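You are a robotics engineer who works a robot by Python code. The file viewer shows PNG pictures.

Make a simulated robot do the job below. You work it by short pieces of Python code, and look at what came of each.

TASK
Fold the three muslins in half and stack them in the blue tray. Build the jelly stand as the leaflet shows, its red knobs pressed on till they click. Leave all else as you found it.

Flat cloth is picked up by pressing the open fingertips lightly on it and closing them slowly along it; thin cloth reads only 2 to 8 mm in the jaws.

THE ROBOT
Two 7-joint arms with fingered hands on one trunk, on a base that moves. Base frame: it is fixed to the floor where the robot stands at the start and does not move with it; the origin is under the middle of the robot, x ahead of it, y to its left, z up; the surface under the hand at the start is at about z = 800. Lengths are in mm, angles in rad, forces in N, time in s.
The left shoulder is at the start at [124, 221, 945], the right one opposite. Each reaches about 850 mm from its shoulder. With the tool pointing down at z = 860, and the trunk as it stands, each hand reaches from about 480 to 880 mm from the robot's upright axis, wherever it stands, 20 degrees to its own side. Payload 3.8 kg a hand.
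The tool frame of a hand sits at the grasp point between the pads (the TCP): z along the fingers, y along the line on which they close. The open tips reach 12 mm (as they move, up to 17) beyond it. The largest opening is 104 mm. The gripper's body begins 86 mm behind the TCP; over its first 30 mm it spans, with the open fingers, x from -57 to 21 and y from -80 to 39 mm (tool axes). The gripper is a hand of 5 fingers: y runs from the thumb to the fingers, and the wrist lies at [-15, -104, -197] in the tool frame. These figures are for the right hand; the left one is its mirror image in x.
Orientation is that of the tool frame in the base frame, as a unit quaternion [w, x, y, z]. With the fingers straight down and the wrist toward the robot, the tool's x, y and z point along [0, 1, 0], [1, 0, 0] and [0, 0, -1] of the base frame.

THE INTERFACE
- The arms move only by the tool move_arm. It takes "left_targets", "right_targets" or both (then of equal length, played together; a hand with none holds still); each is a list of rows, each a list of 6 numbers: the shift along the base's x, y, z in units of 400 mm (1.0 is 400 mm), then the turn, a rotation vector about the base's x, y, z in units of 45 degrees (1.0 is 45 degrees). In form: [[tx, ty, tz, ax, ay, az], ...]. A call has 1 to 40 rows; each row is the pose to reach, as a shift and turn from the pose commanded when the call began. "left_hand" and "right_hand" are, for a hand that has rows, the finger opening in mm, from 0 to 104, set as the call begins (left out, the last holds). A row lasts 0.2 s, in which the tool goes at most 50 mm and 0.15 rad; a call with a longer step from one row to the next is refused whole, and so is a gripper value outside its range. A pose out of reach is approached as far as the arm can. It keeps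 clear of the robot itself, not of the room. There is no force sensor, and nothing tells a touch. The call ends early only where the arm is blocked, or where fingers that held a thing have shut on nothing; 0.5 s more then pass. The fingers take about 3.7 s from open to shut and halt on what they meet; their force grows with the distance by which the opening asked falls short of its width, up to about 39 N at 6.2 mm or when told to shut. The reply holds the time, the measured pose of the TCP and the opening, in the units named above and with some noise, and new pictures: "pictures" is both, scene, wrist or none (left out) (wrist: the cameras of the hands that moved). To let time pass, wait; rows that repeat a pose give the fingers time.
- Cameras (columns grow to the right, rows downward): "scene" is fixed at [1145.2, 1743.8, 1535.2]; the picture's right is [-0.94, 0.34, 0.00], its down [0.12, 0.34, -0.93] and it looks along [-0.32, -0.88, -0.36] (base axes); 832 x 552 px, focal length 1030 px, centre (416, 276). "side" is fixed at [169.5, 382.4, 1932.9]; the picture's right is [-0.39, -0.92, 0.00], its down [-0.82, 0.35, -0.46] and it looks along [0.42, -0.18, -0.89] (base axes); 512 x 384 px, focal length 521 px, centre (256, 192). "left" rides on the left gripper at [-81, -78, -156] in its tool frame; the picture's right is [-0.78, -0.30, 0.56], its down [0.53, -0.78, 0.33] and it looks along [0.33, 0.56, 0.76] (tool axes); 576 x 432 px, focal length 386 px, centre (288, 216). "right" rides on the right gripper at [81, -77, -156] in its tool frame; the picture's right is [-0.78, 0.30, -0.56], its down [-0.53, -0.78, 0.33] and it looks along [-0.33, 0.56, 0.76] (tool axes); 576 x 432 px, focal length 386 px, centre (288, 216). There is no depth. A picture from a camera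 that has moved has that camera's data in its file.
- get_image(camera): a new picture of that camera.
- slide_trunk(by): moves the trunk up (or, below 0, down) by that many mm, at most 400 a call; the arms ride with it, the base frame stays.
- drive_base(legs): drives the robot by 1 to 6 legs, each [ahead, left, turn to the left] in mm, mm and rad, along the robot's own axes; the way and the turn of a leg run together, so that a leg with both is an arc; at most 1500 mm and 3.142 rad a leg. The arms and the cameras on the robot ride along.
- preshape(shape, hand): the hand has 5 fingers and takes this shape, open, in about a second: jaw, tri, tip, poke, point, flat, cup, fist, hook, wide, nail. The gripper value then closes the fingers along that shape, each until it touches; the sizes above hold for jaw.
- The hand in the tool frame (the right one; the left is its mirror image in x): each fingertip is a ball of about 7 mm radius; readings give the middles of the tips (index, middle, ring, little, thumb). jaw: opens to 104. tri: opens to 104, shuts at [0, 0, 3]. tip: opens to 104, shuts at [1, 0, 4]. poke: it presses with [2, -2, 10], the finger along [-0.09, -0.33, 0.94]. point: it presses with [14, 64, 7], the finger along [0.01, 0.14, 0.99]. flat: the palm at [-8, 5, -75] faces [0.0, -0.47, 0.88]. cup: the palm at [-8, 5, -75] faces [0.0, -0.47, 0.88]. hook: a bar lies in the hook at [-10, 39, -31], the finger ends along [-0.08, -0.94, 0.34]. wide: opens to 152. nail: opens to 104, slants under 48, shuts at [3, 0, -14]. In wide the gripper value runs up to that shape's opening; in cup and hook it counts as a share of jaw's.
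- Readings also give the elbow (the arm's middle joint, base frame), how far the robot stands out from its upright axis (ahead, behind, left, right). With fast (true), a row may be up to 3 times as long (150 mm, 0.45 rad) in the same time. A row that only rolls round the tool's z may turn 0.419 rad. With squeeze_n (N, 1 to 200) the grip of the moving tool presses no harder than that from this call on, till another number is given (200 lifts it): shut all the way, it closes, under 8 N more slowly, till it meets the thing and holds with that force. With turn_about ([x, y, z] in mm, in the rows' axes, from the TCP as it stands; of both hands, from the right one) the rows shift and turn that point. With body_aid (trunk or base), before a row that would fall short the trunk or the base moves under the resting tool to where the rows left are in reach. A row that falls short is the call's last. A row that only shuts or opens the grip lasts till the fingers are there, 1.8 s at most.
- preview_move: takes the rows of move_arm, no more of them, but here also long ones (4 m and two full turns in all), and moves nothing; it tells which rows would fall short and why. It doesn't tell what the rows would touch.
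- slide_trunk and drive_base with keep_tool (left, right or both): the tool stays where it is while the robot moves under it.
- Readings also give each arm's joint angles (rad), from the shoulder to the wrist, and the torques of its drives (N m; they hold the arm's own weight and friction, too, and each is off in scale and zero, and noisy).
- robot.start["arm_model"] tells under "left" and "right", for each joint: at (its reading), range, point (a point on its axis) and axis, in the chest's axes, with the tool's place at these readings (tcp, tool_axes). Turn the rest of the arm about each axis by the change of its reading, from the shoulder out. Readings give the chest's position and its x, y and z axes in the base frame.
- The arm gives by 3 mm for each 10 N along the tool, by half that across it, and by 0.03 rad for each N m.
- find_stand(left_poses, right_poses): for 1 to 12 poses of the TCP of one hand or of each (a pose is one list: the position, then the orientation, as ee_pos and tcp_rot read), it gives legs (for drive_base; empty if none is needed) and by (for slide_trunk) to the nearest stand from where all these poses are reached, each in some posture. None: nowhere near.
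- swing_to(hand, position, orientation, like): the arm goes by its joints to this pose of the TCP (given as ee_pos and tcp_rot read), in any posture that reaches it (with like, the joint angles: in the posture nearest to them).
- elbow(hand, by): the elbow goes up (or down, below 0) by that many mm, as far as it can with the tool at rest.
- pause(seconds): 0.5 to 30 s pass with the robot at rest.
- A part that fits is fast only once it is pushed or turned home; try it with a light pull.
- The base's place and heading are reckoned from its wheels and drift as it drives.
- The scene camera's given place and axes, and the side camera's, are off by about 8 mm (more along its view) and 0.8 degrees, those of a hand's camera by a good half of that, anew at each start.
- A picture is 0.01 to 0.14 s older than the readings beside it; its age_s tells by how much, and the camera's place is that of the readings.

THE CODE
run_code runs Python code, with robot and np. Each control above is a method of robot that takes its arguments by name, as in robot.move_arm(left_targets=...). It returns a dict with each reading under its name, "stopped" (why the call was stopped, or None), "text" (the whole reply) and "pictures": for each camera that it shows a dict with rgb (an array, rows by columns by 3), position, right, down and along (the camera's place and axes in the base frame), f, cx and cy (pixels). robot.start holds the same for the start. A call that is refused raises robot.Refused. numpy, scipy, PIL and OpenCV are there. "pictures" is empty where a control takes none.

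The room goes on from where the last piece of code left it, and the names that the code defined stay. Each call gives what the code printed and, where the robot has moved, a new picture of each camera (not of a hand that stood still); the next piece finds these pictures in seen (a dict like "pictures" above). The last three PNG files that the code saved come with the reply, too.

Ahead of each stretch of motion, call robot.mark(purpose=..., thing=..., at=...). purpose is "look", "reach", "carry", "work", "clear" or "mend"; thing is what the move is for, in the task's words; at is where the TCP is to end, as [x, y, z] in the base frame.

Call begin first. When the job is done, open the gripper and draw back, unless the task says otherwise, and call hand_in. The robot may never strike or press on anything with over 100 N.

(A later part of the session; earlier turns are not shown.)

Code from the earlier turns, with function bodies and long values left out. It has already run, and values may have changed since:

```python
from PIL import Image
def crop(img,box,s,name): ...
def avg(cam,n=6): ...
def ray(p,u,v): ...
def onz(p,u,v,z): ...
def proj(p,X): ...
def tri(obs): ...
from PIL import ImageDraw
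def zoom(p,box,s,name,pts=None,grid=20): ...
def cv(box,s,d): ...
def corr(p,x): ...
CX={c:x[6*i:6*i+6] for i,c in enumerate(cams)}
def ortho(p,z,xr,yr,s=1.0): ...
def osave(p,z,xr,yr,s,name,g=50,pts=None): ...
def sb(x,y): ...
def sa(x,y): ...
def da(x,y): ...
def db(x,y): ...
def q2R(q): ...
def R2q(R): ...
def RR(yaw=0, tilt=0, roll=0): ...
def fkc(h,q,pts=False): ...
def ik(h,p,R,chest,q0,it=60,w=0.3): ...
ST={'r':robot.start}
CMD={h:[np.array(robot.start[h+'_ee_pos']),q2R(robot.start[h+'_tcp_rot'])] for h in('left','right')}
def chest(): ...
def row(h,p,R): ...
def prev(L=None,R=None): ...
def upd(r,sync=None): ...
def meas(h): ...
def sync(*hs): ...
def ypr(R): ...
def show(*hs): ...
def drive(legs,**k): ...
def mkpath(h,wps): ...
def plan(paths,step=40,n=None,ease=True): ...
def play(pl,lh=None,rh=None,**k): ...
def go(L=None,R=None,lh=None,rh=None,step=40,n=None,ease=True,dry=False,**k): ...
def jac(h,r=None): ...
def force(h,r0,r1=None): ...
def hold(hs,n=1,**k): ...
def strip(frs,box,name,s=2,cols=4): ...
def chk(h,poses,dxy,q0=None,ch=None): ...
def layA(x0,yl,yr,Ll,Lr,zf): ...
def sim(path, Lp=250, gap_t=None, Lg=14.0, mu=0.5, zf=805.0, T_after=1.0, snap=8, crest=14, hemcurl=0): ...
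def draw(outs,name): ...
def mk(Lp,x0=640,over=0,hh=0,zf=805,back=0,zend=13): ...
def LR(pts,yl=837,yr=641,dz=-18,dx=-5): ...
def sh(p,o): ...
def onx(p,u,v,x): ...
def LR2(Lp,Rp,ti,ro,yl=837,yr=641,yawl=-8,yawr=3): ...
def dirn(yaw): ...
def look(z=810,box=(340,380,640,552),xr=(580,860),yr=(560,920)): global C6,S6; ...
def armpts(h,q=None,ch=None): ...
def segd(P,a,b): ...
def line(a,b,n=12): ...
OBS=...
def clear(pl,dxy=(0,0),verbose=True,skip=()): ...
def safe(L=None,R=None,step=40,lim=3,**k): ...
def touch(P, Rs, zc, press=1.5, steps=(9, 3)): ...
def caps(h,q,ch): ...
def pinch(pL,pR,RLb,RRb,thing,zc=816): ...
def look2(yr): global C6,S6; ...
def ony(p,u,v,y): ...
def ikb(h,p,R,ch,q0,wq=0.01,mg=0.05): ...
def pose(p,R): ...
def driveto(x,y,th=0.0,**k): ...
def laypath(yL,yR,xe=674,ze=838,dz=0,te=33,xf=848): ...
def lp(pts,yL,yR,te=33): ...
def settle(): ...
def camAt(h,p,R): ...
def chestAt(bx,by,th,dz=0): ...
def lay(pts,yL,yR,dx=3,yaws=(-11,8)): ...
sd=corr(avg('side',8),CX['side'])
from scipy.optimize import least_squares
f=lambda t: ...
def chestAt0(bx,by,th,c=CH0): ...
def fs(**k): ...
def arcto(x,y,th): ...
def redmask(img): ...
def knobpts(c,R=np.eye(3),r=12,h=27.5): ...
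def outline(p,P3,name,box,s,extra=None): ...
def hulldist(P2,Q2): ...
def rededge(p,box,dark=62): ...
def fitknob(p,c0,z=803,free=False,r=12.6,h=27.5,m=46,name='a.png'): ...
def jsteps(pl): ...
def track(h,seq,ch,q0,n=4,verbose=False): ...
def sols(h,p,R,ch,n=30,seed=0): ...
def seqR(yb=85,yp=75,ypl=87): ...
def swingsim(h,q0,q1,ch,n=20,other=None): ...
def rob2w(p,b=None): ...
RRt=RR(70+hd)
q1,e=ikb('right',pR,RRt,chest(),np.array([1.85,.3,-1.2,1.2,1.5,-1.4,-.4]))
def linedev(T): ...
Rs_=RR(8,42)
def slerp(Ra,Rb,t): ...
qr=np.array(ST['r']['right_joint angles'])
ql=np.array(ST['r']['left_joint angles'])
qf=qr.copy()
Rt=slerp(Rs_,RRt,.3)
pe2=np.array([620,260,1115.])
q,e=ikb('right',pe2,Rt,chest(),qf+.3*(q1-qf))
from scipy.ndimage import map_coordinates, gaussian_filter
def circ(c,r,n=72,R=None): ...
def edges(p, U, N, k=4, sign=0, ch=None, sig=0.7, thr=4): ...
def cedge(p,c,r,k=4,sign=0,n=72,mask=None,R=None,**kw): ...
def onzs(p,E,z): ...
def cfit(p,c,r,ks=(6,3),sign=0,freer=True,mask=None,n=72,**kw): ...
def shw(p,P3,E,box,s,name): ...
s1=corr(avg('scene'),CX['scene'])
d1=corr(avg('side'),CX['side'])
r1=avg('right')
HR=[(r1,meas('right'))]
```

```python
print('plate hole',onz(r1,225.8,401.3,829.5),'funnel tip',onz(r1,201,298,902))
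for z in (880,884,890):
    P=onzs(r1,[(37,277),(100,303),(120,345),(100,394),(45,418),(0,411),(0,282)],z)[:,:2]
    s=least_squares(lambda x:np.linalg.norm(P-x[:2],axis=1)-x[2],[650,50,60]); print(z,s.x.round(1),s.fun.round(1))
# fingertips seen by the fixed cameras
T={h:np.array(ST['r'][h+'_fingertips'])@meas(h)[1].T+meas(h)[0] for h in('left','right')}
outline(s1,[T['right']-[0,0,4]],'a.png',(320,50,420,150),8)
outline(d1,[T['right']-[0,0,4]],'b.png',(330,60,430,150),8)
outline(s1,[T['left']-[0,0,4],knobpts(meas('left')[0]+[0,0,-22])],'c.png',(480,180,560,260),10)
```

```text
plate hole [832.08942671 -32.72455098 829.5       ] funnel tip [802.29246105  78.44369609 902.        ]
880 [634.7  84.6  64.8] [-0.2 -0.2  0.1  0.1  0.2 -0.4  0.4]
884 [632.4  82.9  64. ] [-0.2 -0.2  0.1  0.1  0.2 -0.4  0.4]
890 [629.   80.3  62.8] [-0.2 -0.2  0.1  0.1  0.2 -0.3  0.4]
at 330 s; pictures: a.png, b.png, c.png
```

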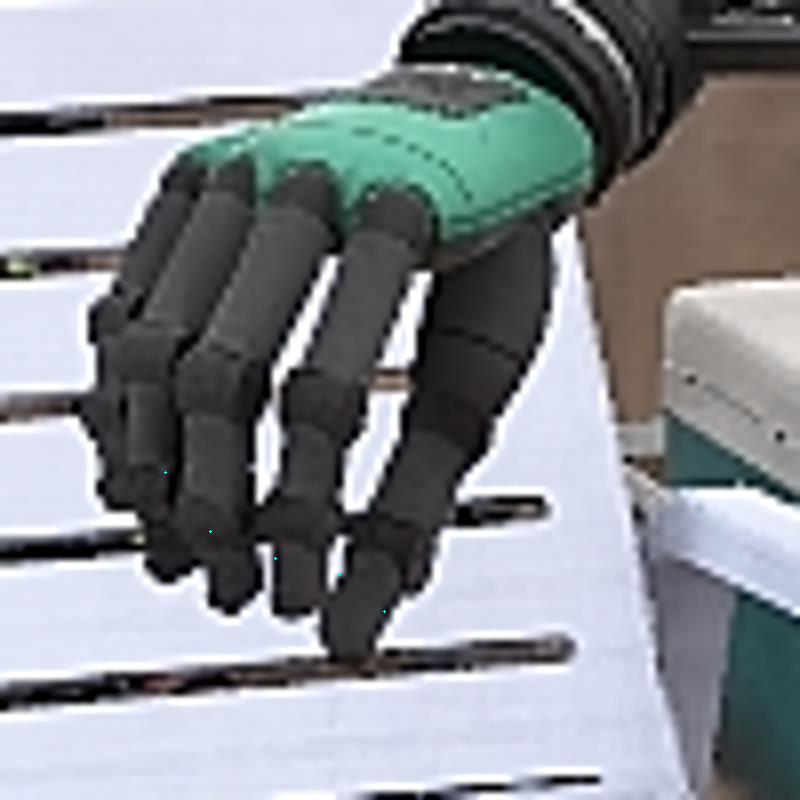

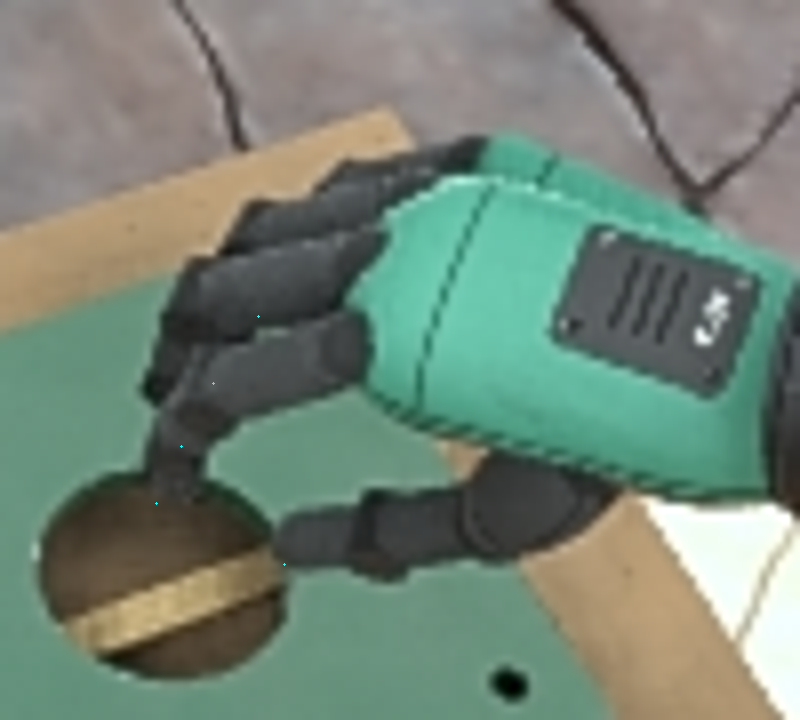

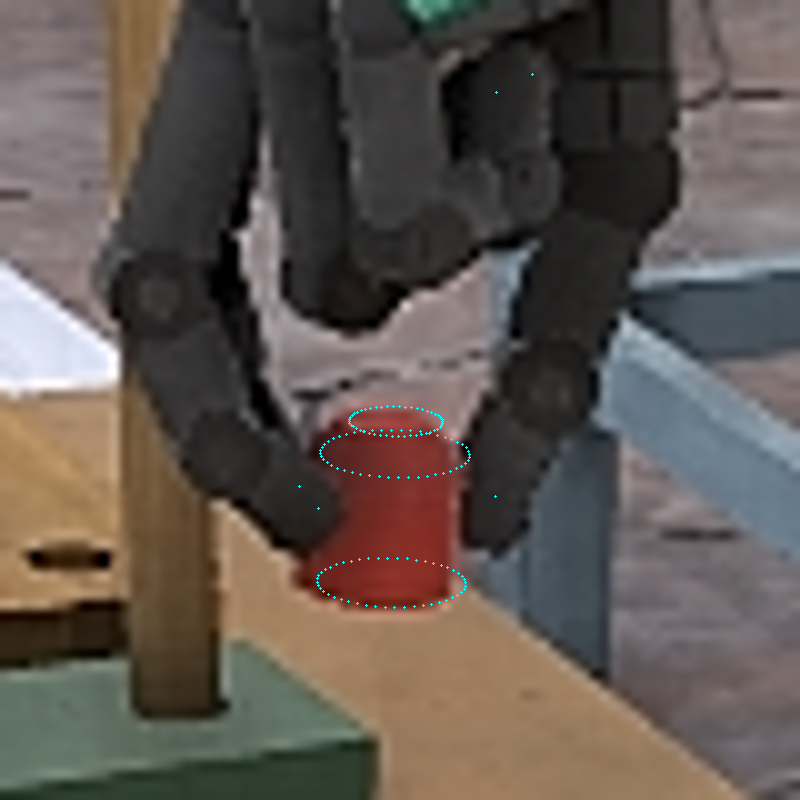

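```python
for z in (872,876,880,884):
    o=[]
    for nm,p in(('side',d1),('scene',s1)):
        c_,rr,res,E=cfit(p,(633,65,z),64,ks=(4,3,2),sign=-1); o.append((nm,c_,rr,res,len(E)))
    print(o)
c_,rr,res,E=cfit(d1,(633,65,880),64,ks=(4,3,2),sign=-1); a=shw(d1,[circ(c_,rr)],E,(240,110,340,230),7,None)
b=zoom(sd,(240,110,340,230),7,'b.png'); a.save('a.png')
shw(s1,[circ(c_,rr),circ(c_-[0,0,82],52)],None,(320,235,420,320),8,'c.png');
```

```text
[('side', array([643.6,  66.9, 872. ]), np.float64(64.5), 0.27, 72), ('scene', array([641.2,  63.2, 872. ]), np.float64(64.7), 0.37, 72)]
[('side', array([641.9,  68.1, 876. ]), np.float64(64.2), 0.26, 72), ('scene', array([644.3,  73.3, 876. ]), np.float64(64.3), 0.37, 72)]
[('side', array([640.1,  69.3, 880. ]), np.float64(64.0), 0.26, 72), ('scene', array([647.3,  83.4, 880. ]), np.float64(63.9), 0.37, 72)]
[('side', array([638.3,  70.5, 884. ]), np.float64(63.7), 0.26, 72), ('scene', array([629.2,  51. , 884. ]), np.float64(59.5), 1.31, 20)]
at 330 s; pictures: b.png, a.png, c.png
```

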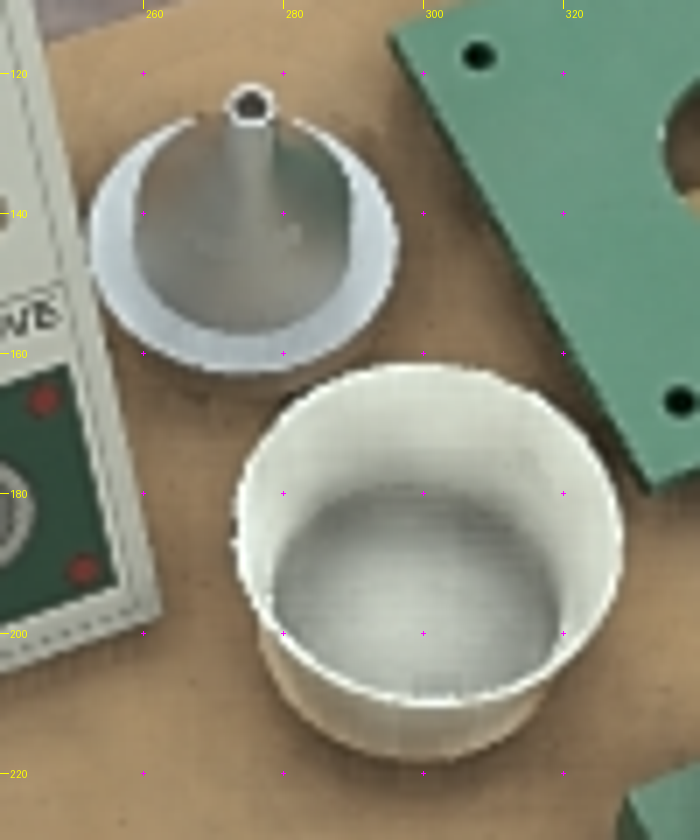

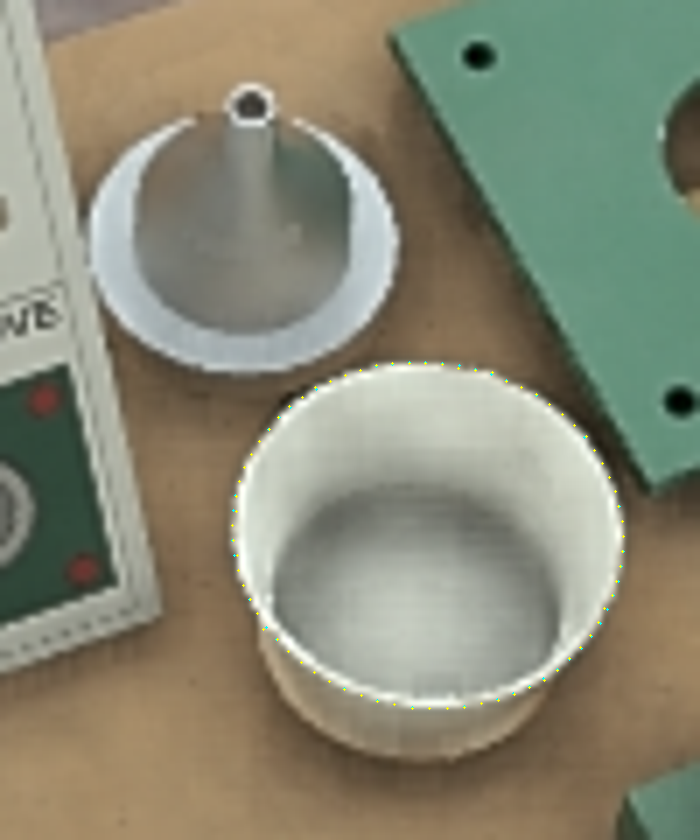

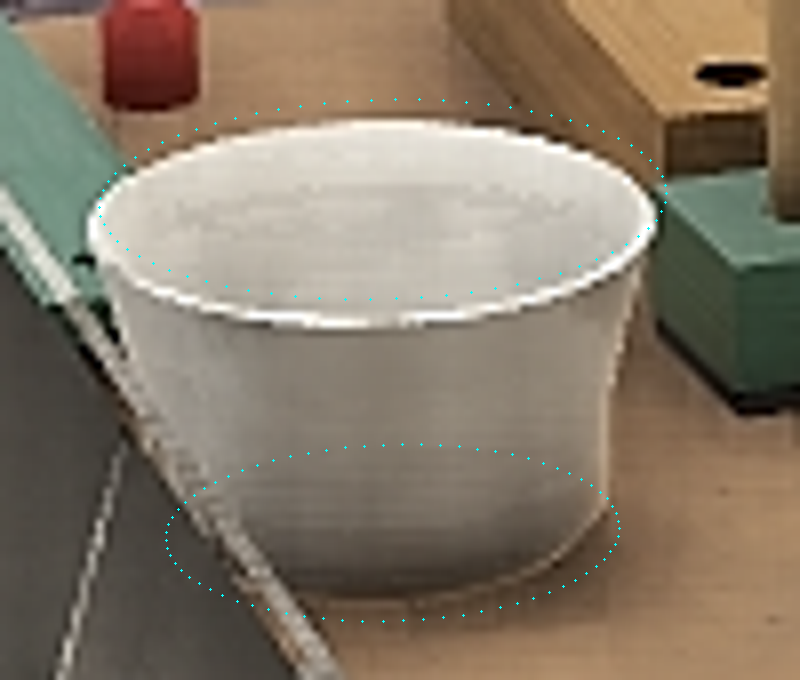

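```python
OFF=np.array([-2,18,4.])
def postpts(x,y,z0,z1): return np.c_[np.full(12,x),np.full(12,y),np.linspace(z0,z1,12)]
OBS['posts']=(np.vstack([postpts(x,10,838,1020)+OFF for x in(515,460,406,355)]),9)
OBS['leaflet']=(OBS['leaflet'][0]+[0,8,0],4)
robot.mark(purpose='reach',thing='bowl of the jelly stand',at=[632,85,960])
r=drive([[50,0,0]]); print(r['stopped'])
r=upd(robot.preshape(shape='wide',hand='right')); sync(); show('right'); print(r['right_fingertips'])
Rb=RR(100)
Rr=[(np.array([628,50,1075.]),slerp(CMD['right'][1],Rb,.62)),(np.array([631,84,1000.]),Rb),(np.array([631,84,945.]),Rb)]
ok=safe(R=Rr); print(ok,jsteps(plan({'right':Rr})))
if ok:
    r=go(R=Rr); print(r['stopped']); show('right')
```

```text
None
right [ 662.   -19.5 1114.8] ypr [44.9 29.4 -3.5] gap 148.0 dev [0. 0. 0.] q [2.101, 0.831, -1.477, 1.738, 1.51, -0.717, 0.278] tq [13.4, -0.62, 8.29, -1.35, -0.25, 1.13, -0.18] elbow [325.9, -394.0, 1140.9]
base [39.7, 20.1, 0.001] chest [77.7, 21.6, 1082.0] t 332.8
[[5.8, 81.4, -13.3], [-11.3, 79.9, -11.5], [-27.2, 81.4, -13.7], [-47.0, 72.5, -32.0], [-0.6, -82.5, -13.0]]
clear {('right', 'posts'): (72, 'cam', 11)} ikerr {'right': np.float64(0.0)} {'right': array([ 1.82,  0.17, -1.36,  0.93,  1.99, -1.39, -0.98])}
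True {'right': np.float64(0.16)}
None
right [631.1  84.4 944.9] ypr [1.001e+02 0.000e+00 1.000e-01] gap 151.8 dev [ 0.1  0.4 -0.1] q [1.857, 0.171, -1.429, 0.93, 2.063, -1.363, -0.998] tq [16.83, 1.33, 6.48, 0.68, 0.55, 0.51, -0.21] elbow [409.9, -219.0, 1094.0]
base [39.7, 20.1, 0.001] chest [77.7, 21.8, 1082.1] t 335.8
at 336 s; pictures: scene, right, left, side
```

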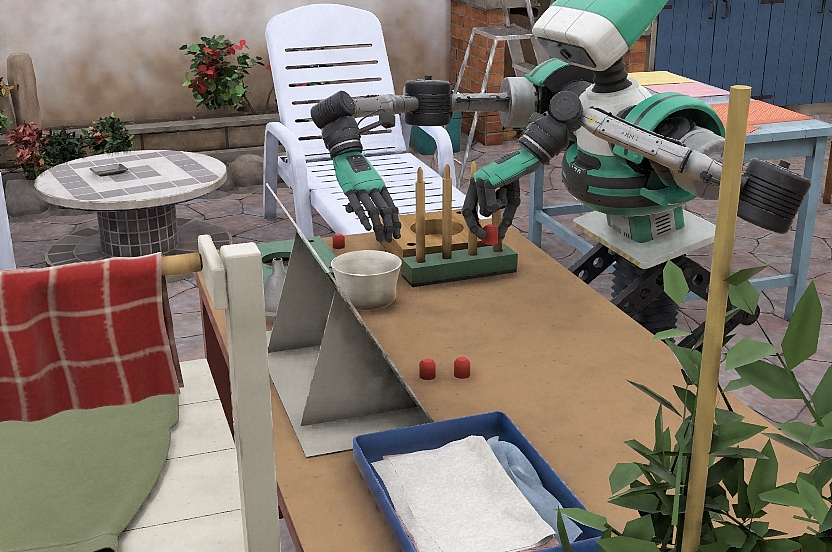

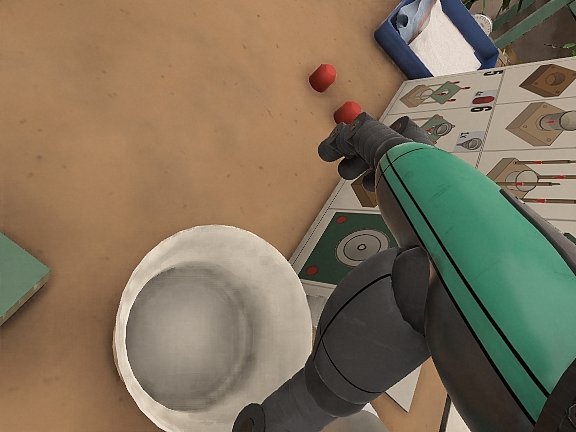

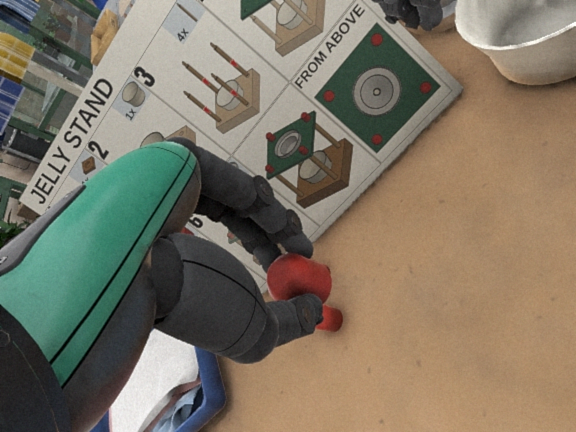

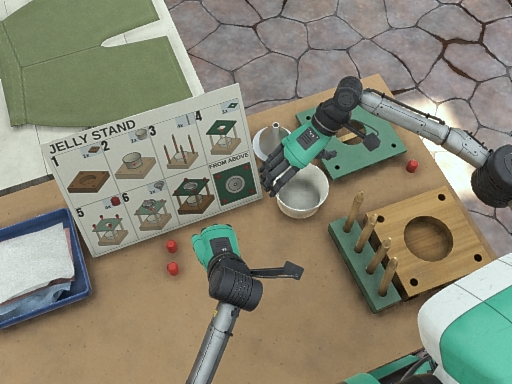

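```python
r1=avg('right'); HR.append((r1,meas('right')))
for z in (874,878,882):
    P=onzs(r1,[(215,225),(160,243),(122,295),(113,345),(130,395),(165,430),(270,245),(305,290)],z)[:,:2]
    s=least_squares(lambda x:np.linalg.norm(P-x[:2],axis=1)-x[2],[650,50,60])
    c_,rr,res,E=cfit(r1,np.r_[s.x[:2],z],s.x[2],ks=(5,3),sign=-1); print(z,c_,rr,res,len(E))
p0,R=meas('right'); T=np.array(ST['r']['right_fingertips'])@R.T+p0; print(T.round(0))
shw(r1,[circ(c_,rr),T],E,(0,0,576,432),2,'a.png')
print('plate corner',onz(r1,50,270,829.5), 'k1,k2',fitknob(r1,np.array([642,408]),803,name=None),fitknob(r1,np.array([590,423]),803,m=22,name=None))
```

```text
874 [638.  78. 874.] 65.6 0.14 50
878 [636.7  76.5 878. ] 64.4 0.13 50
882 [635.5  75.  882. ] 63.3 0.13 50
[[610. 165. 960.]
 [627. 168. 957.]
 [643. 171. 962.]
 [662. 168. 981.]
 [646.   1. 960.]]
plate corner [537.28922355  51.71783846 829.5       ] k1,k2 (array([592. , 419.6]), 0.14) (array([592. , 419.5]), 0.18)
at 336 s; pictures: a.png
```

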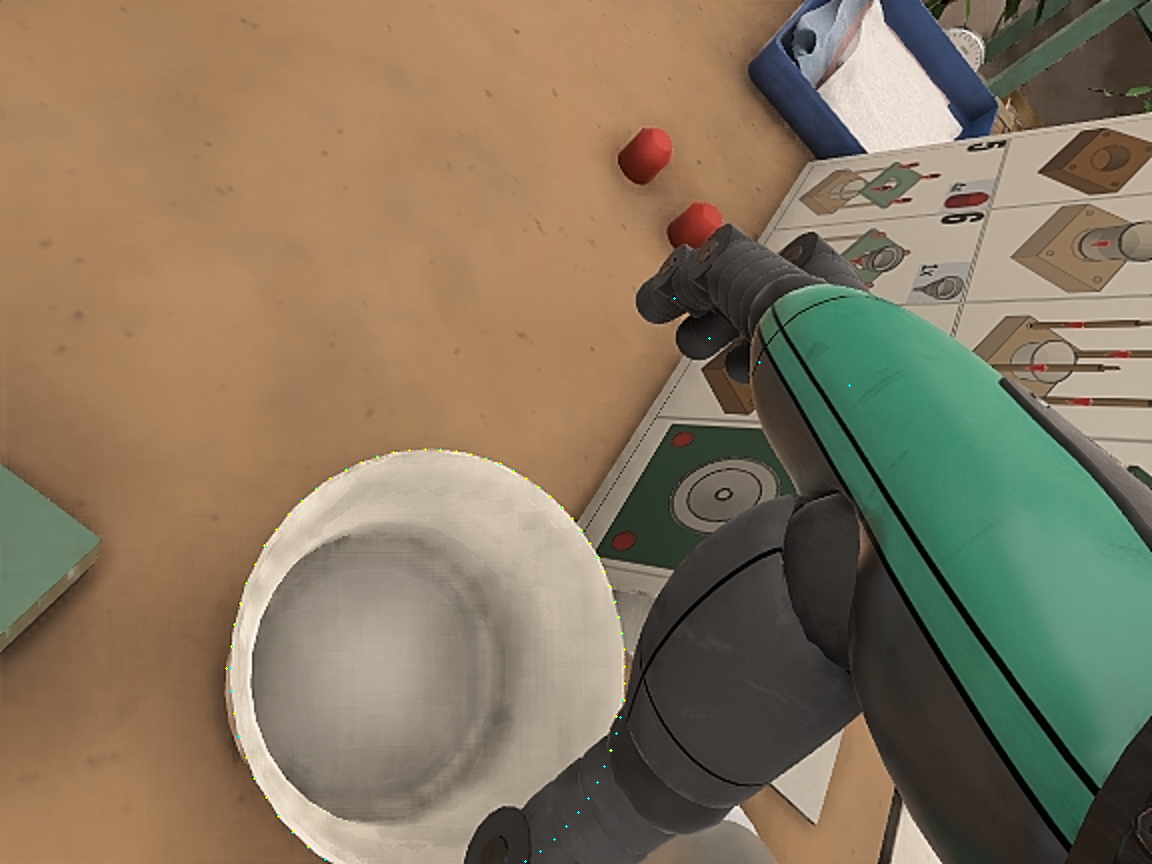

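```python
ra,(pa,Ra)=HR[0]
Ta=np.array([[6.2,18.0,4.3],[-10.4,18.2,3.3],[-28.1,18.6,-0.2],[-42.8,19.9,-11.7],[-0.3,-18.7,2.7]])@Ra.T+pa
def balls(p,T,r=7):
    out=[]
    for t in T:
        d=t-p['position']; d/=np.linalg.norm(d); e1=np.cross(d,[0,0,1.]); e1/=np.linalg.norm(e1); e2=np.cross(d,e1)
        out.append(circ(t,r,36,np.stack([e1,e2,d],1)))
    return out
a=outline(ra,balls(ra,Ta[[0,1,4]]),None,(230,200,350,360),6)
b=outline(r1,balls(r1,T[:3]),None,(300,110,420,210),6)
a.save('a.png'); b.save('b.png')
print(proj(ra,Ta).round(1),proj(r1,T).round(1))
```

```text
[[282.2 251.7]
 [307.7 266.6]
 [336.6 280.6]
 [371.4 287.3]
 [271.1 322.6]] [[336.7 148.7]
 [354.2 168.7]
 [379.5 180.7]
 [424.2 192.2]
 [236.7 497.9]]
at 336 s; pictures: a.png, b.png
```

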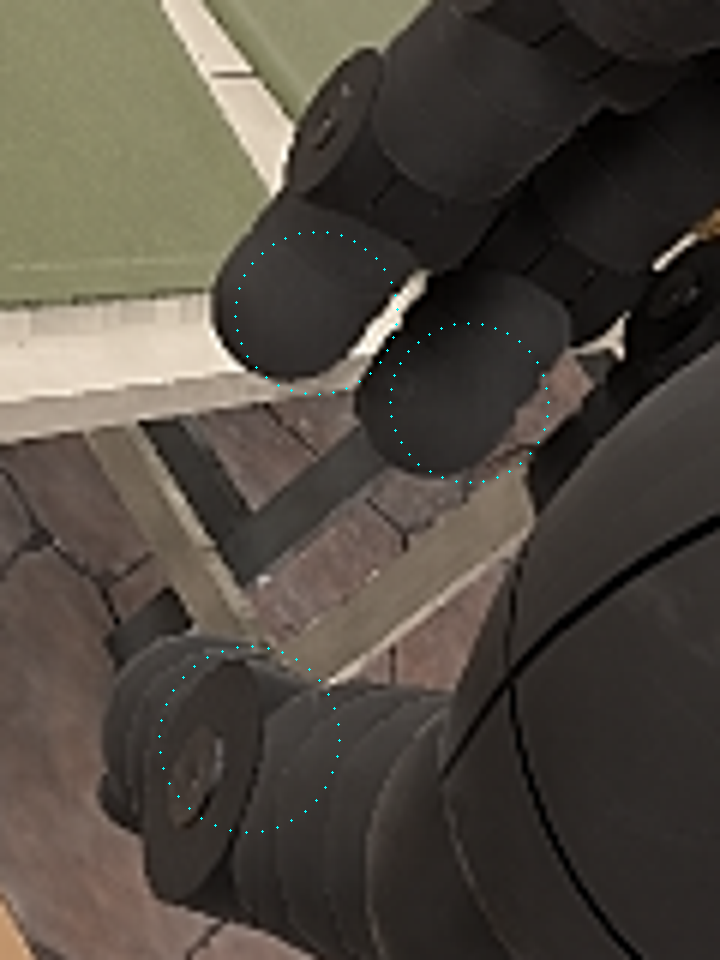

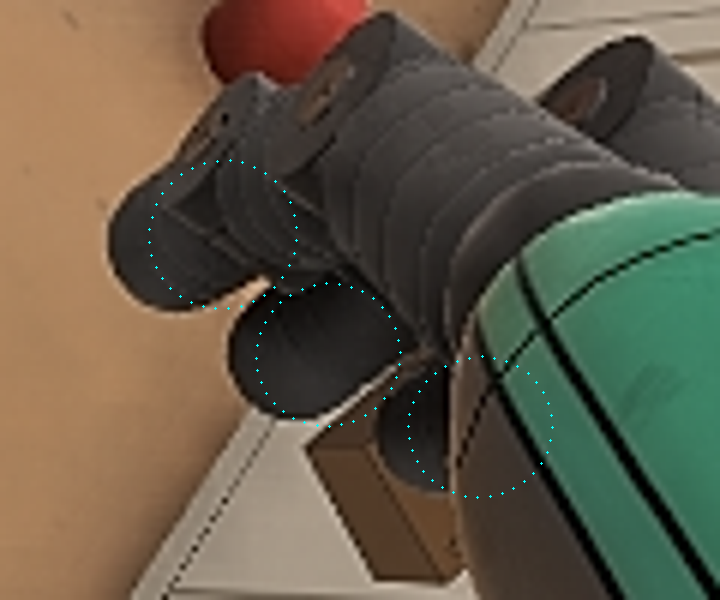

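```python
CX['right']=np.array([2,0.3,0,0,0.0058,0])
rc=corr(r1,CX['right']); c_,rr,res,E=cfit(rc,(640,79,878),64.4,ks=(5,3),sign=-1); print(c_,rr,res)
cb=c_[:2].copy(); pg=np.r_[cb+5*Rb[:2,0],858]
Rr=[(np.r_[pg[:2],915],Rb),(pg,Rb)]
robot.mark(purpose='reach',thing='bowl of the jelly stand',at=list(pg))
if safe(R=Rr,step=25):
    r0=ST['r']; r=go(R=Rr,step=25); print(r['stopped'],force('right',r0)); show('right')
    r1=corr(avg('right',2),CX['right'])
    c2,rr,res,E=cfit(r1,c_,64.4,ks=(8,3),sign=-1); print(c2,rr,res,len(E))
    if np.linalg.norm(c2-c_)<6 and len(E)>20:
        r=hold(['right'],1,rh=0,squeeze_n=15); print(r['stopped'],r['right_finger_gap'],r['right_fingertips'])
```

```text
[640.1  78.5 878. ] 65.0 0.14
clear {('right', 'posts'): (42, 'cam', 3), ('right', 'leaflet'): (74, 'palm_o', 4)} ikerr {'right': np.float64(0.0)} {'right': array([ 1.7 ,  0.19, -1.43,  0.95,  1.97, -1.27, -1.07])}
None [ 1.1 -1.3  4. ]
right [635.1  77.1 860.1] ypr [100.   -0.3   0. ] gap 151.8 dev [-0.1 -0.5  2.1] q [1.728, 0.195, -1.482, 0.949, 2.023, -1.253, -1.075] tq [14.71, -0.23, 5.03, 0.27, 0.45, 0.26, -0.2] elbow [408.9, -225.9, 1053.9]
base [39.7, 20.1, 0.001] chest [77.1, 21.7, 1082.0] t 337.2
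[641.   78.8 878. ] 65.7 0.22 49
None 132.7 [[7.0, 67.9, -4.1], [-11.9, 60.6, 3.1], [-26.4, 61.8, -1.0], [-43.4, 56.0, -19.6], [1.1, -82.2, -13.9]]
at 340 s; pictures: scene, right, side
```

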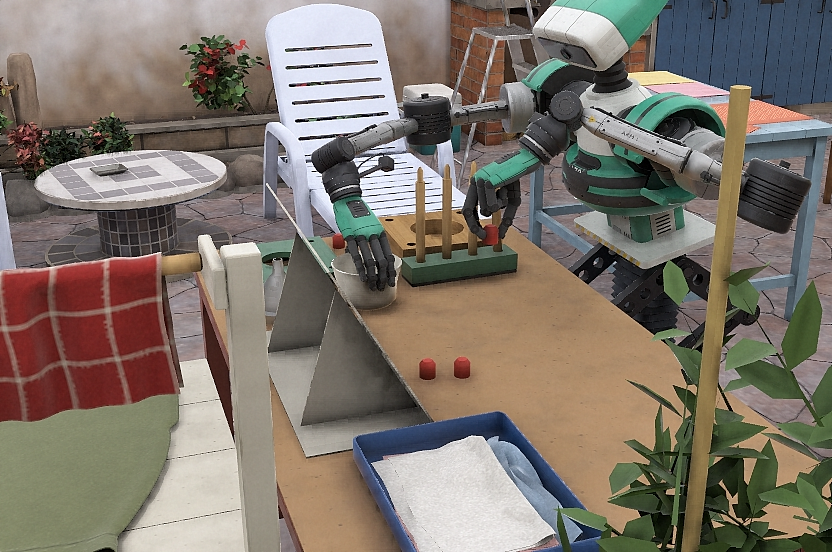

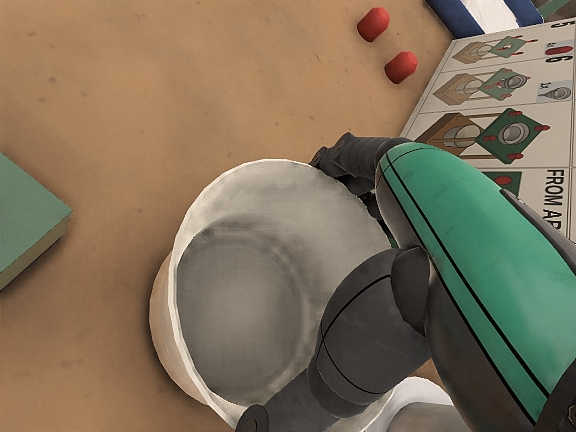

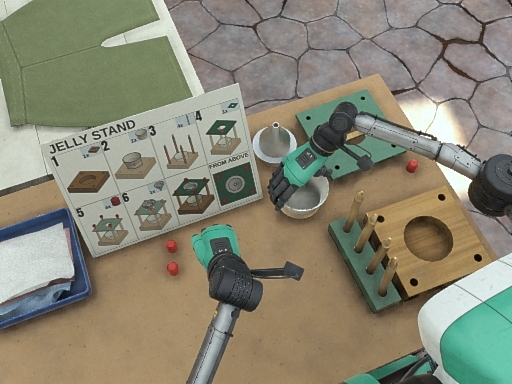

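```python
r1=corr(avg('right',3),CX['right']); s1=corr(avg('scene',4),CX['scene']); d1=corr(avg('side',4),CX['side']); l1=avg('left',3)
c2,rr,res,E=cfit(r1,c_,65,ks=(10,3),sign=-1); print(c2,rr,res,len(E))
p0,R=meas('right'); T=np.array(ST['r']['right_fingertips'])@R.T+p0; print(T.round(0),p0,CMD['right'][0]); print((c2-p0)@R)
g=dict(r1); g['rgb']=(255*(r1['rgb']/255.)**.6).astype(np.uint8)
shw(g,[circ(c2,rr)]+balls(r1,T),E,(100,100,460,432),3,'a.png')
zoom(s1,(300,170,440,320),7,'b.png'); 
Image.fromarray(l1['rgb']).resize((1152,864)).save('c.png')
```

```text
[640.3  78.7 878. ] 65.7 0.22 48
[[615. 144. 865.]
 [635. 141. 857.]
 [649. 144. 862.]
 [667. 142. 880.]
 [647.  -2. 875.]] [634.2  78.8 860.9] [635.17596123  77.63175911 858.        ]
[ -6.01299519  -1.27318743 -17.08370225]
at 340 s; pictures: a.png, b.png, c.png
```

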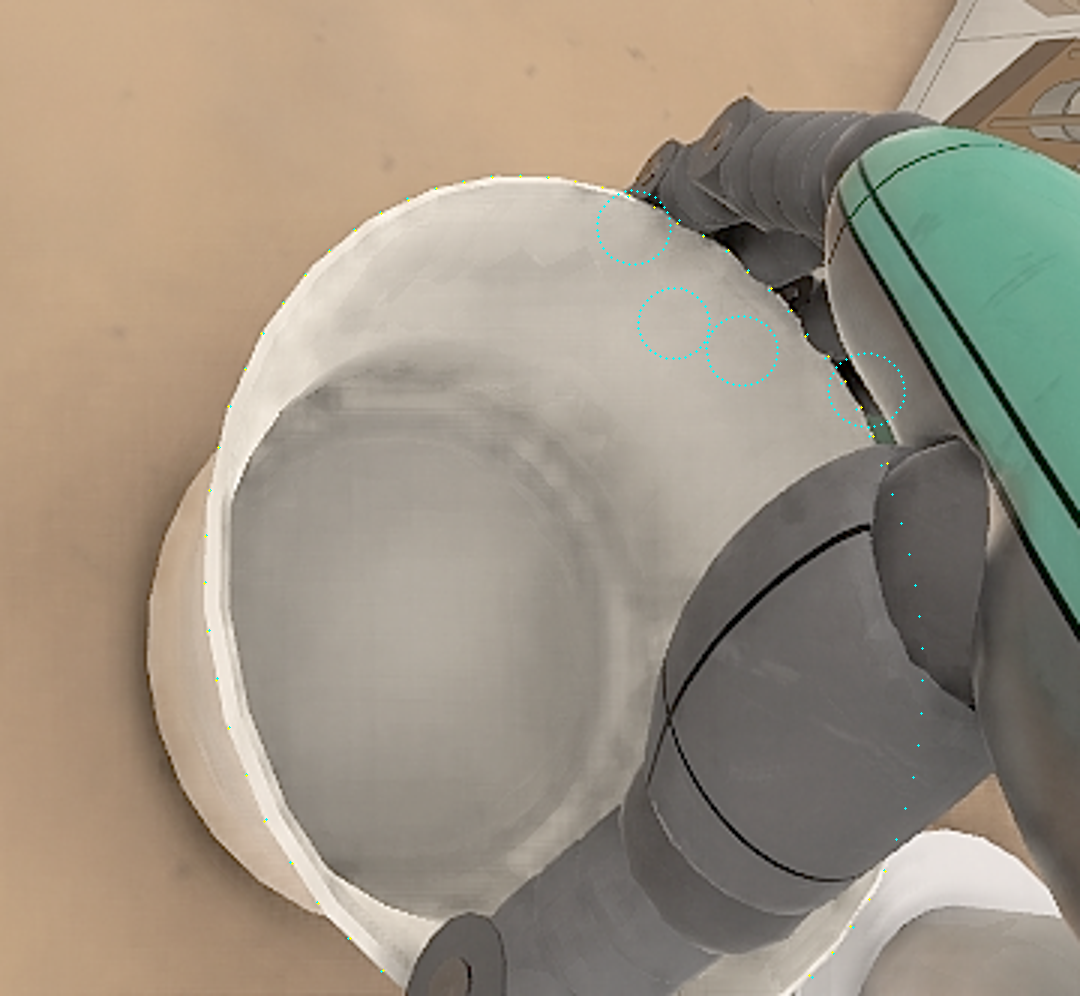

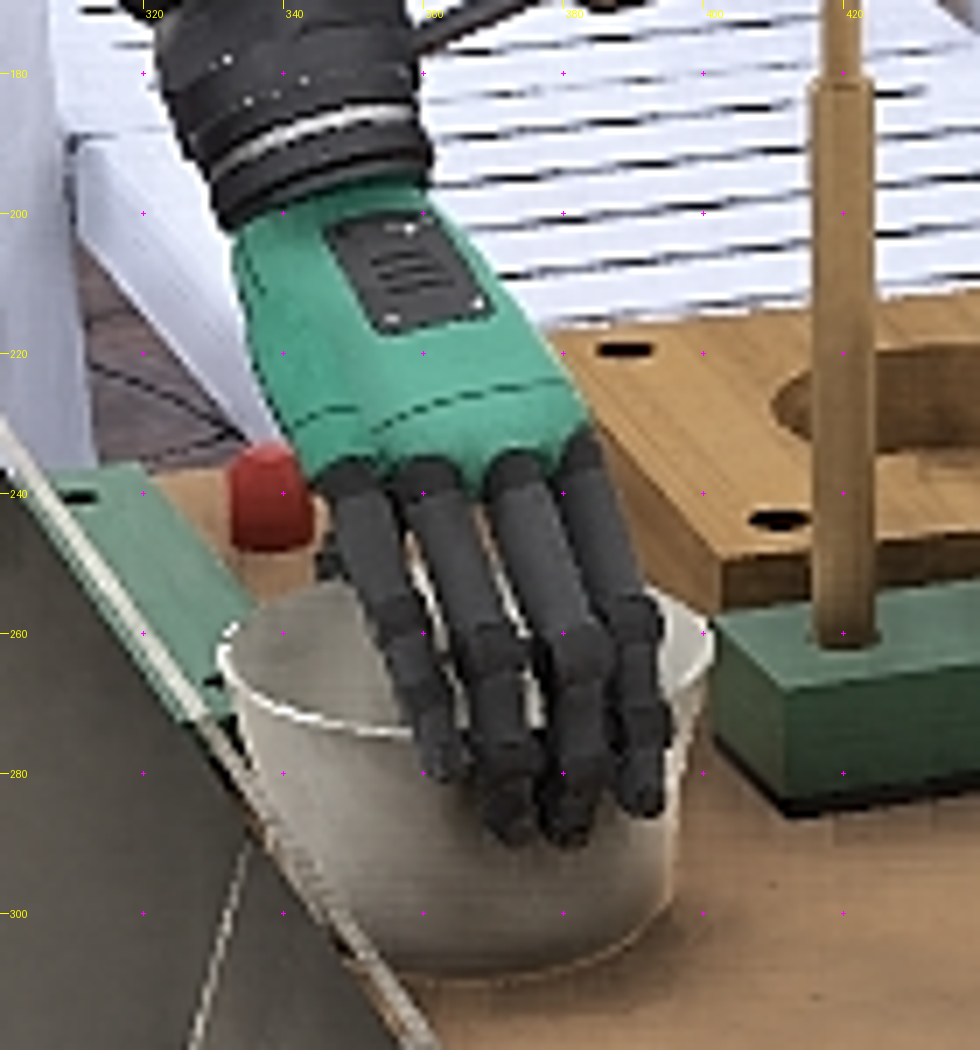

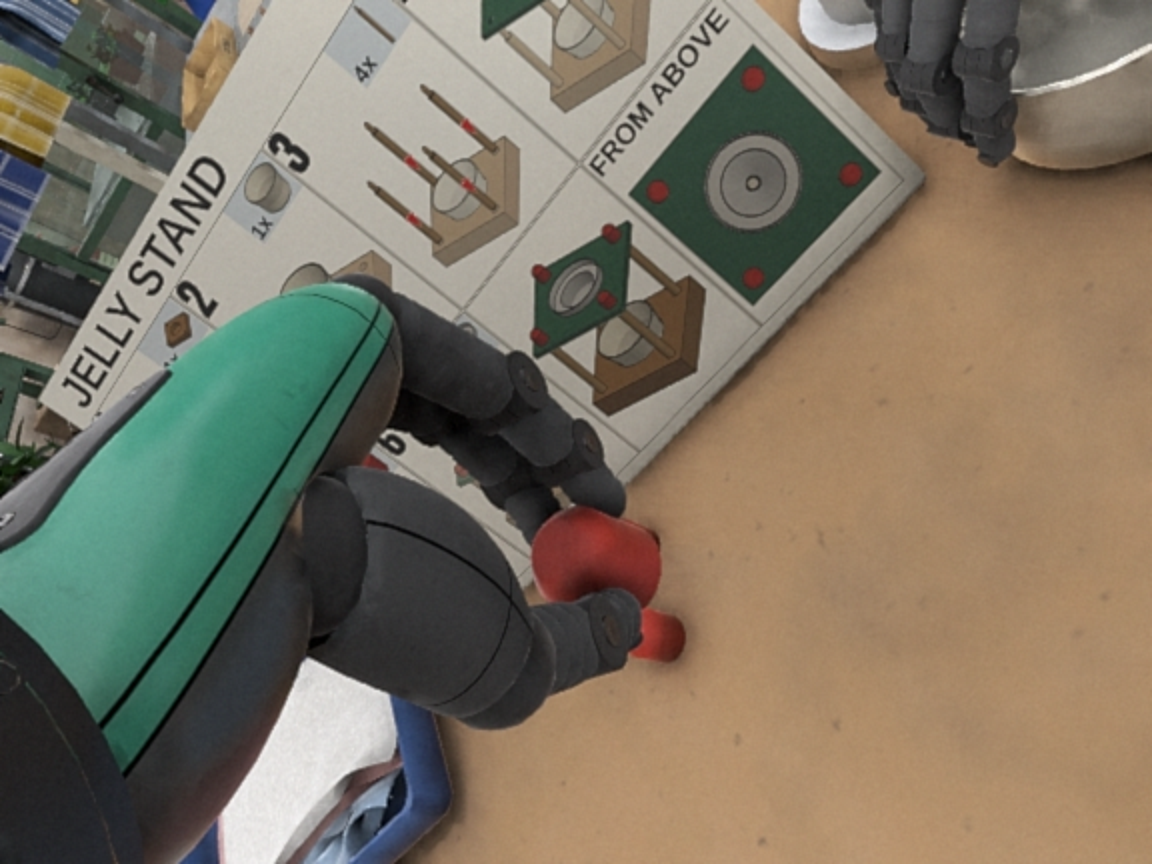

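```python
cb=np.array([640.5,78.7]); yb=80; Rb2=RR(yb,26); ey=np.array([np.cos(np.radians(yb)),np.sin(np.radians(yb))]); ex=np.array([-ey[1],ey[0]])
pg=np.r_[cb-58.5*ey+6*ex,859]
ch=chest(); qr=np.array(ST['r']['right_joint angles'])
rec=np.array([421.5,-148.8])+[-2,12]
o=track('right',[('a',CMD['right'][0],Rb),('up',pg+[0,0,50],Rb2),('g',pg,Rb2),('l',pg+[0,0,70],Rb2),('m',np.r_[pg[0],rec[1]-58,930],Rb2),('r',np.r_[rec+pg[:2]-cb,930],Rb2),('d',np.r_[rec+pg[:2]-cb,868],Rb2)],ch,qr,verbose=True)
robot.mark(purpose='mend',thing='bowl of the jelly stand',at=list(pg))
r=hold(['right'],1,rh=152); print(r['right_finger_gap'])
p0=CMD['right'][0]
Rr=[(p0+[0,-2,30],Rb),(np.r_[.5*(p0[:2]+pg[:2]),920],slerp(Rb,Rb2,.4))]
if safe(R=Rr,step=30):
    r=go(R=Rr,step=30); print(r['stopped'])
    r=upd(robot.preshape(shape='jaw',hand='right')); show('right')
```

```text
('a', np.float64(0.0), np.float64(0.6), 2, array([ 1.72,  0.19, -1.48,  0.95,  2.02, -1.25, -1.08]), array([ 408., -225., 1053.]))
('up', np.float64(0.0), np.float64(0.81), 5, array([ 1.45,  0.68, -1.17,  1.5 ,  2.05, -0.88, -0.88]), array([ 351., -360., 1000.]))
('g', np.float64(0.0), np.float64(0.89), 5, array([ 1.3 ,  0.64, -1.09,  1.47,  1.98, -0.88, -0.95]), array([ 343., -352.,  966.]))
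('l', np.float64(0.0), np.float64(0.94), 5, array([ 1.38,  0.63, -1.  ,  1.51,  1.92, -0.98, -0.8 ]), array([ 352., -351.,  985.]))
('m', np.float64(0.0), np.float64(0.65), 6, array([ 1.22,  0.92, -0.72,  1.35,  2.14, -1.36, -1.14]), array([ 290., -419.,  987.]))
('r', np.float64(0.0), np.float64(0.03), 5, array([ 0.98,  1.88, -0.9 ,  2.25,  2.83, -0.92, -1.51]), array([  86., -484., 1135.]))
('d', np.float64(0.0), np.float64(0.2), 5, array([ 1.3 ,  1.77, -1.36,  2.22,  2.67, -0.87, -1.55]), array([  94., -491., 1094.]))
151.2
clear {('right', 'posts'): (42, 'cam', 0)} ikerr {'right': np.float64(0.0)} {'right': array([ 1.7 ,  0.43, -1.33,  1.23,  2.04, -1.16, -0.93])}
None
right [629.5  49.6 920.7] ypr [92.2 10.4 -1.1] gap 103.5 dev [-0.3 -0.3  0.7] q [1.73, 0.443, -1.388, 1.234, 2.086, -1.134, -0.937] tq [16.63, 0.17, 7.8, 0.72, 0.69, 0.51, -0.21] elbow [394.1, -297.0, 1059.0]
base [39.7, 20.1, 0.001] chest [77.7, 21.6, 1082.4] t 343.7
at 344 s; pictures: scene, right, side
```

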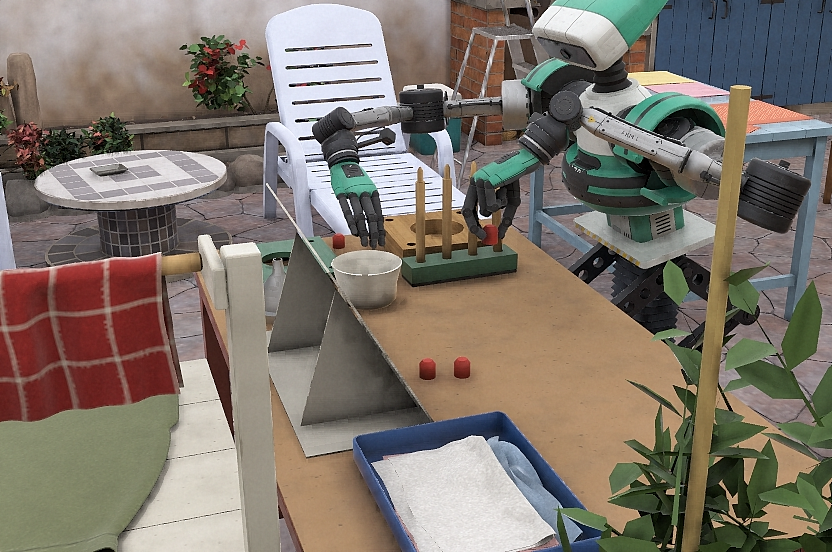

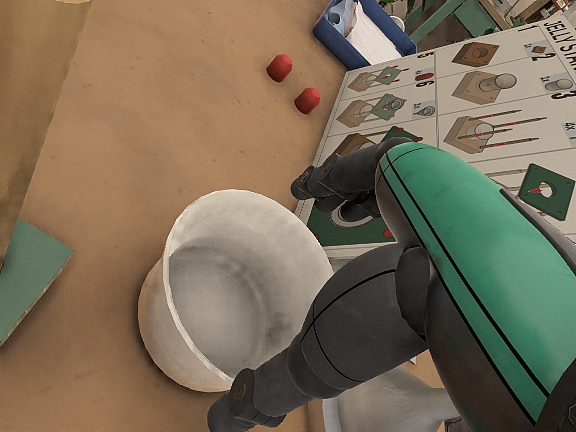

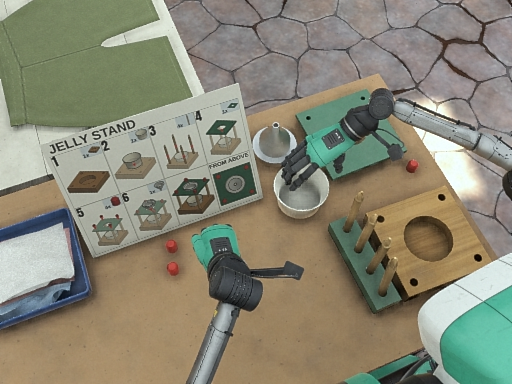

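```python
def rimpose(c,yb,tl,z,rad=58.5,dx=6):
    ey=np.array([np.cos(np.radians(yb)),np.sin(np.radians(yb))]); ex=np.array([-ey[1],ey[0]])
    return (np.r_[np.array(c)[:2]-rad*ey+dx*ex,z],RR(yb,tl))
r1=corr(avg('right',3),CX['right']); c2,rr,res,E=cfit(r1,np.r_[cb,878],65,ks=(10,3),sign=-1); print(c2,rr,res,len(E))
for tl in (26,20):
  for yr in (65,72,80,90):
    Rr=[rimpose(cb,80,tl,905),rimpose(cb,80,tl,859),rimpose(cb,80,tl,925),rimpose((620,-100),80,tl,925),rimpose((520,-137),yr,tl,925),rimpose(rec,yr,tl,920),rimpose(rec,yr,tl,866)]
    pl=plan({'right':Rr},40); t=prev(None,pl['right']); o=track('right',[('',p,R) for p,R in Rr],chest(),ST['r']['right_joint angles'])
    print(tl,yr,t[:150],[(x[1],x[2],x[3]) for x in o[-2:]])
```

```text
[642.1  79.6 878. ] 66.5 0.17 47
26 65 every row is in reach
right fingertips at the last pose, as now bent (base frame): [[407.0, -136.0, 890.0], [422.0, -142.0, 890.0], [437.0, -148.0, 89 [(np.float64(0.0), np.float64(0.05), 4), (np.float64(0.0), np.float64(0.08), 4)]
26 72 every row is in reach
right fingertips at the last pose, as now bent (base frame): [[407.0, -137.0, 890.0], [423.0, -142.0, 890.0], [439.0, -146.0, 89 [(np.float64(0.0), np.float64(0.14), 5), (np.float64(0.0), np.float64(0.18), 4)]
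26 80 every row is in reach
right fingertips at the last pose, as now bent (base frame): [[407.0, -139.0, 890.0], [424.0, -141.0, 890.0], [440.0, -143.0, 89 [(np.float64(0.0), np.float64(0.07), 5), (np.float64(0.0), np.float64(0.2), 5)]
26 90 every row is in reach
right fingertips at the last pose, as now bent (base frame): [[407.0, -141.0, 890.0], [424.0, -140.0, 890.0], [440.0, -139.0, 89 [(np.float64(0.0), np.float64(0.07), 5), (np.float64(0.0), np.float64(0.19), 5)]
20 65 every row is in reach
right fingertips at the last pose, as now bent (base frame): [[408.0, -134.0, 884.0], [423.0, -140.0, 884.0], [438.0, -146.0, 88 [(np.float64(0.0), np.float64(0.03), 4), (np.float64(0.0), np.float64(0.06), 4)]
20 72 every row is in reach
right fingertips at the last pose, as now bent (base frame): [[407.0, -135.0, 884.0], [424.0, -140.0, 884.0], [439.0, -143.0, 88 [(np.float64(0.0), np.float64(0.13), 4), (np.float64(0.0), np.float64(0.15), 4)]
20 80 every row is in reach
right fingertips at the last pose, as now bent (base frame): [[407.0, -137.0, 884.0], [424.0, -139.0, 884.0], [440.0, -140.0, 88 [(np.float64(0.0), np.float64(0.24), 5), (np.float64(0.0), np.float64(0.26), 4)]
20 90 every row is in reach
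right fingertips at the last pose, as now bent (base frame): [[407.0, -139.0, 884.0], [424.0, -138.0, 884.0], [440.0, -137.0, 88 [(np.float64(0.0), np.float64(0.27), 5), (np.float64(0.0), np.float64(0.33), 5)]
at 344 s; pictures: scene, side
```

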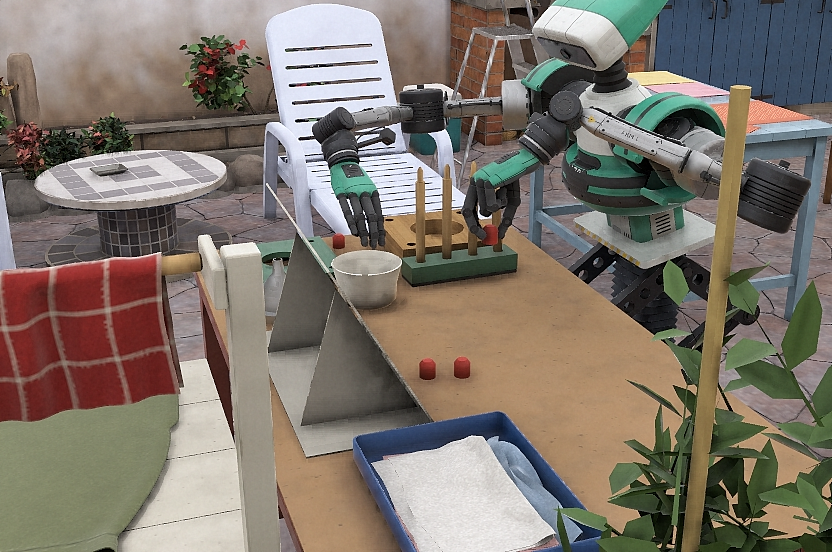

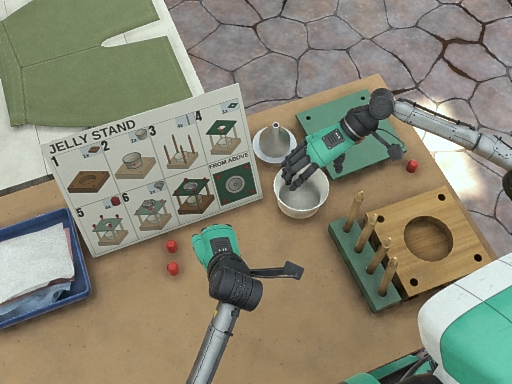

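```python
cb=np.array([641,78.8]); TLb=24
pg,Rg=rimpose(cb,80,TLb,861)
Rr=[(pg+[0,-3,48],Rg),(pg+[0,0,22],Rg),(pg,Rg)]
robot.mark(purpose='reach',thing='bowl of the jelly stand',at=list(pg))
if safe(R=Rr,step=30):
    r0=ST['r']; r=go(R=Rr,n=11,rh=30); print(r['stopped'],force('right',r0)); show('right')
    r1=corr(avg('right',2),CX['right']); c2,rr,res,E=cfit(r1,np.r_[cb,881],64.5,ks=(10,3),sign=-1); print(c2,rr,res,len(E))
    if np.linalg.norm(c2[:2]-cb)<6 and np.abs(meas('right')[0]-pg).max()<1.6:
        r=hold(['right'],1,rh=0,squeeze_n=30); print(r['stopped'],r['right_finger_gap'],r['right_fingertips']); show('right')
```

```text
clear {('right', 'posts'): (77, 'cam', 0)} ikerr {'right': np.float64(0.0)} {'right': array([ 1.43,  0.67, -1.26,  1.47,  2.07, -0.83, -0.95])}
None [0.5 1.4 0.1]
right [624.8  22.2 861. ] ypr [80.  24.1 -0.1] gap 30.9 dev [-0.1 -0.   0. ] q [1.471, 0.682, -1.318, 1.477, 2.121, -0.796, -0.972] tq [15.32, 1.63, 8.25, 1.55, 0.65, 0.51, -0.2] elbow [352.1, -359.9, 1001.0]
base [39.7, 20.1, 0.001] chest [77.7, 21.7, 1082.4] t 346.5
[648.  81. 881.] 69.7 0.35 44
at 346 s; pictures: scene, right, side
```

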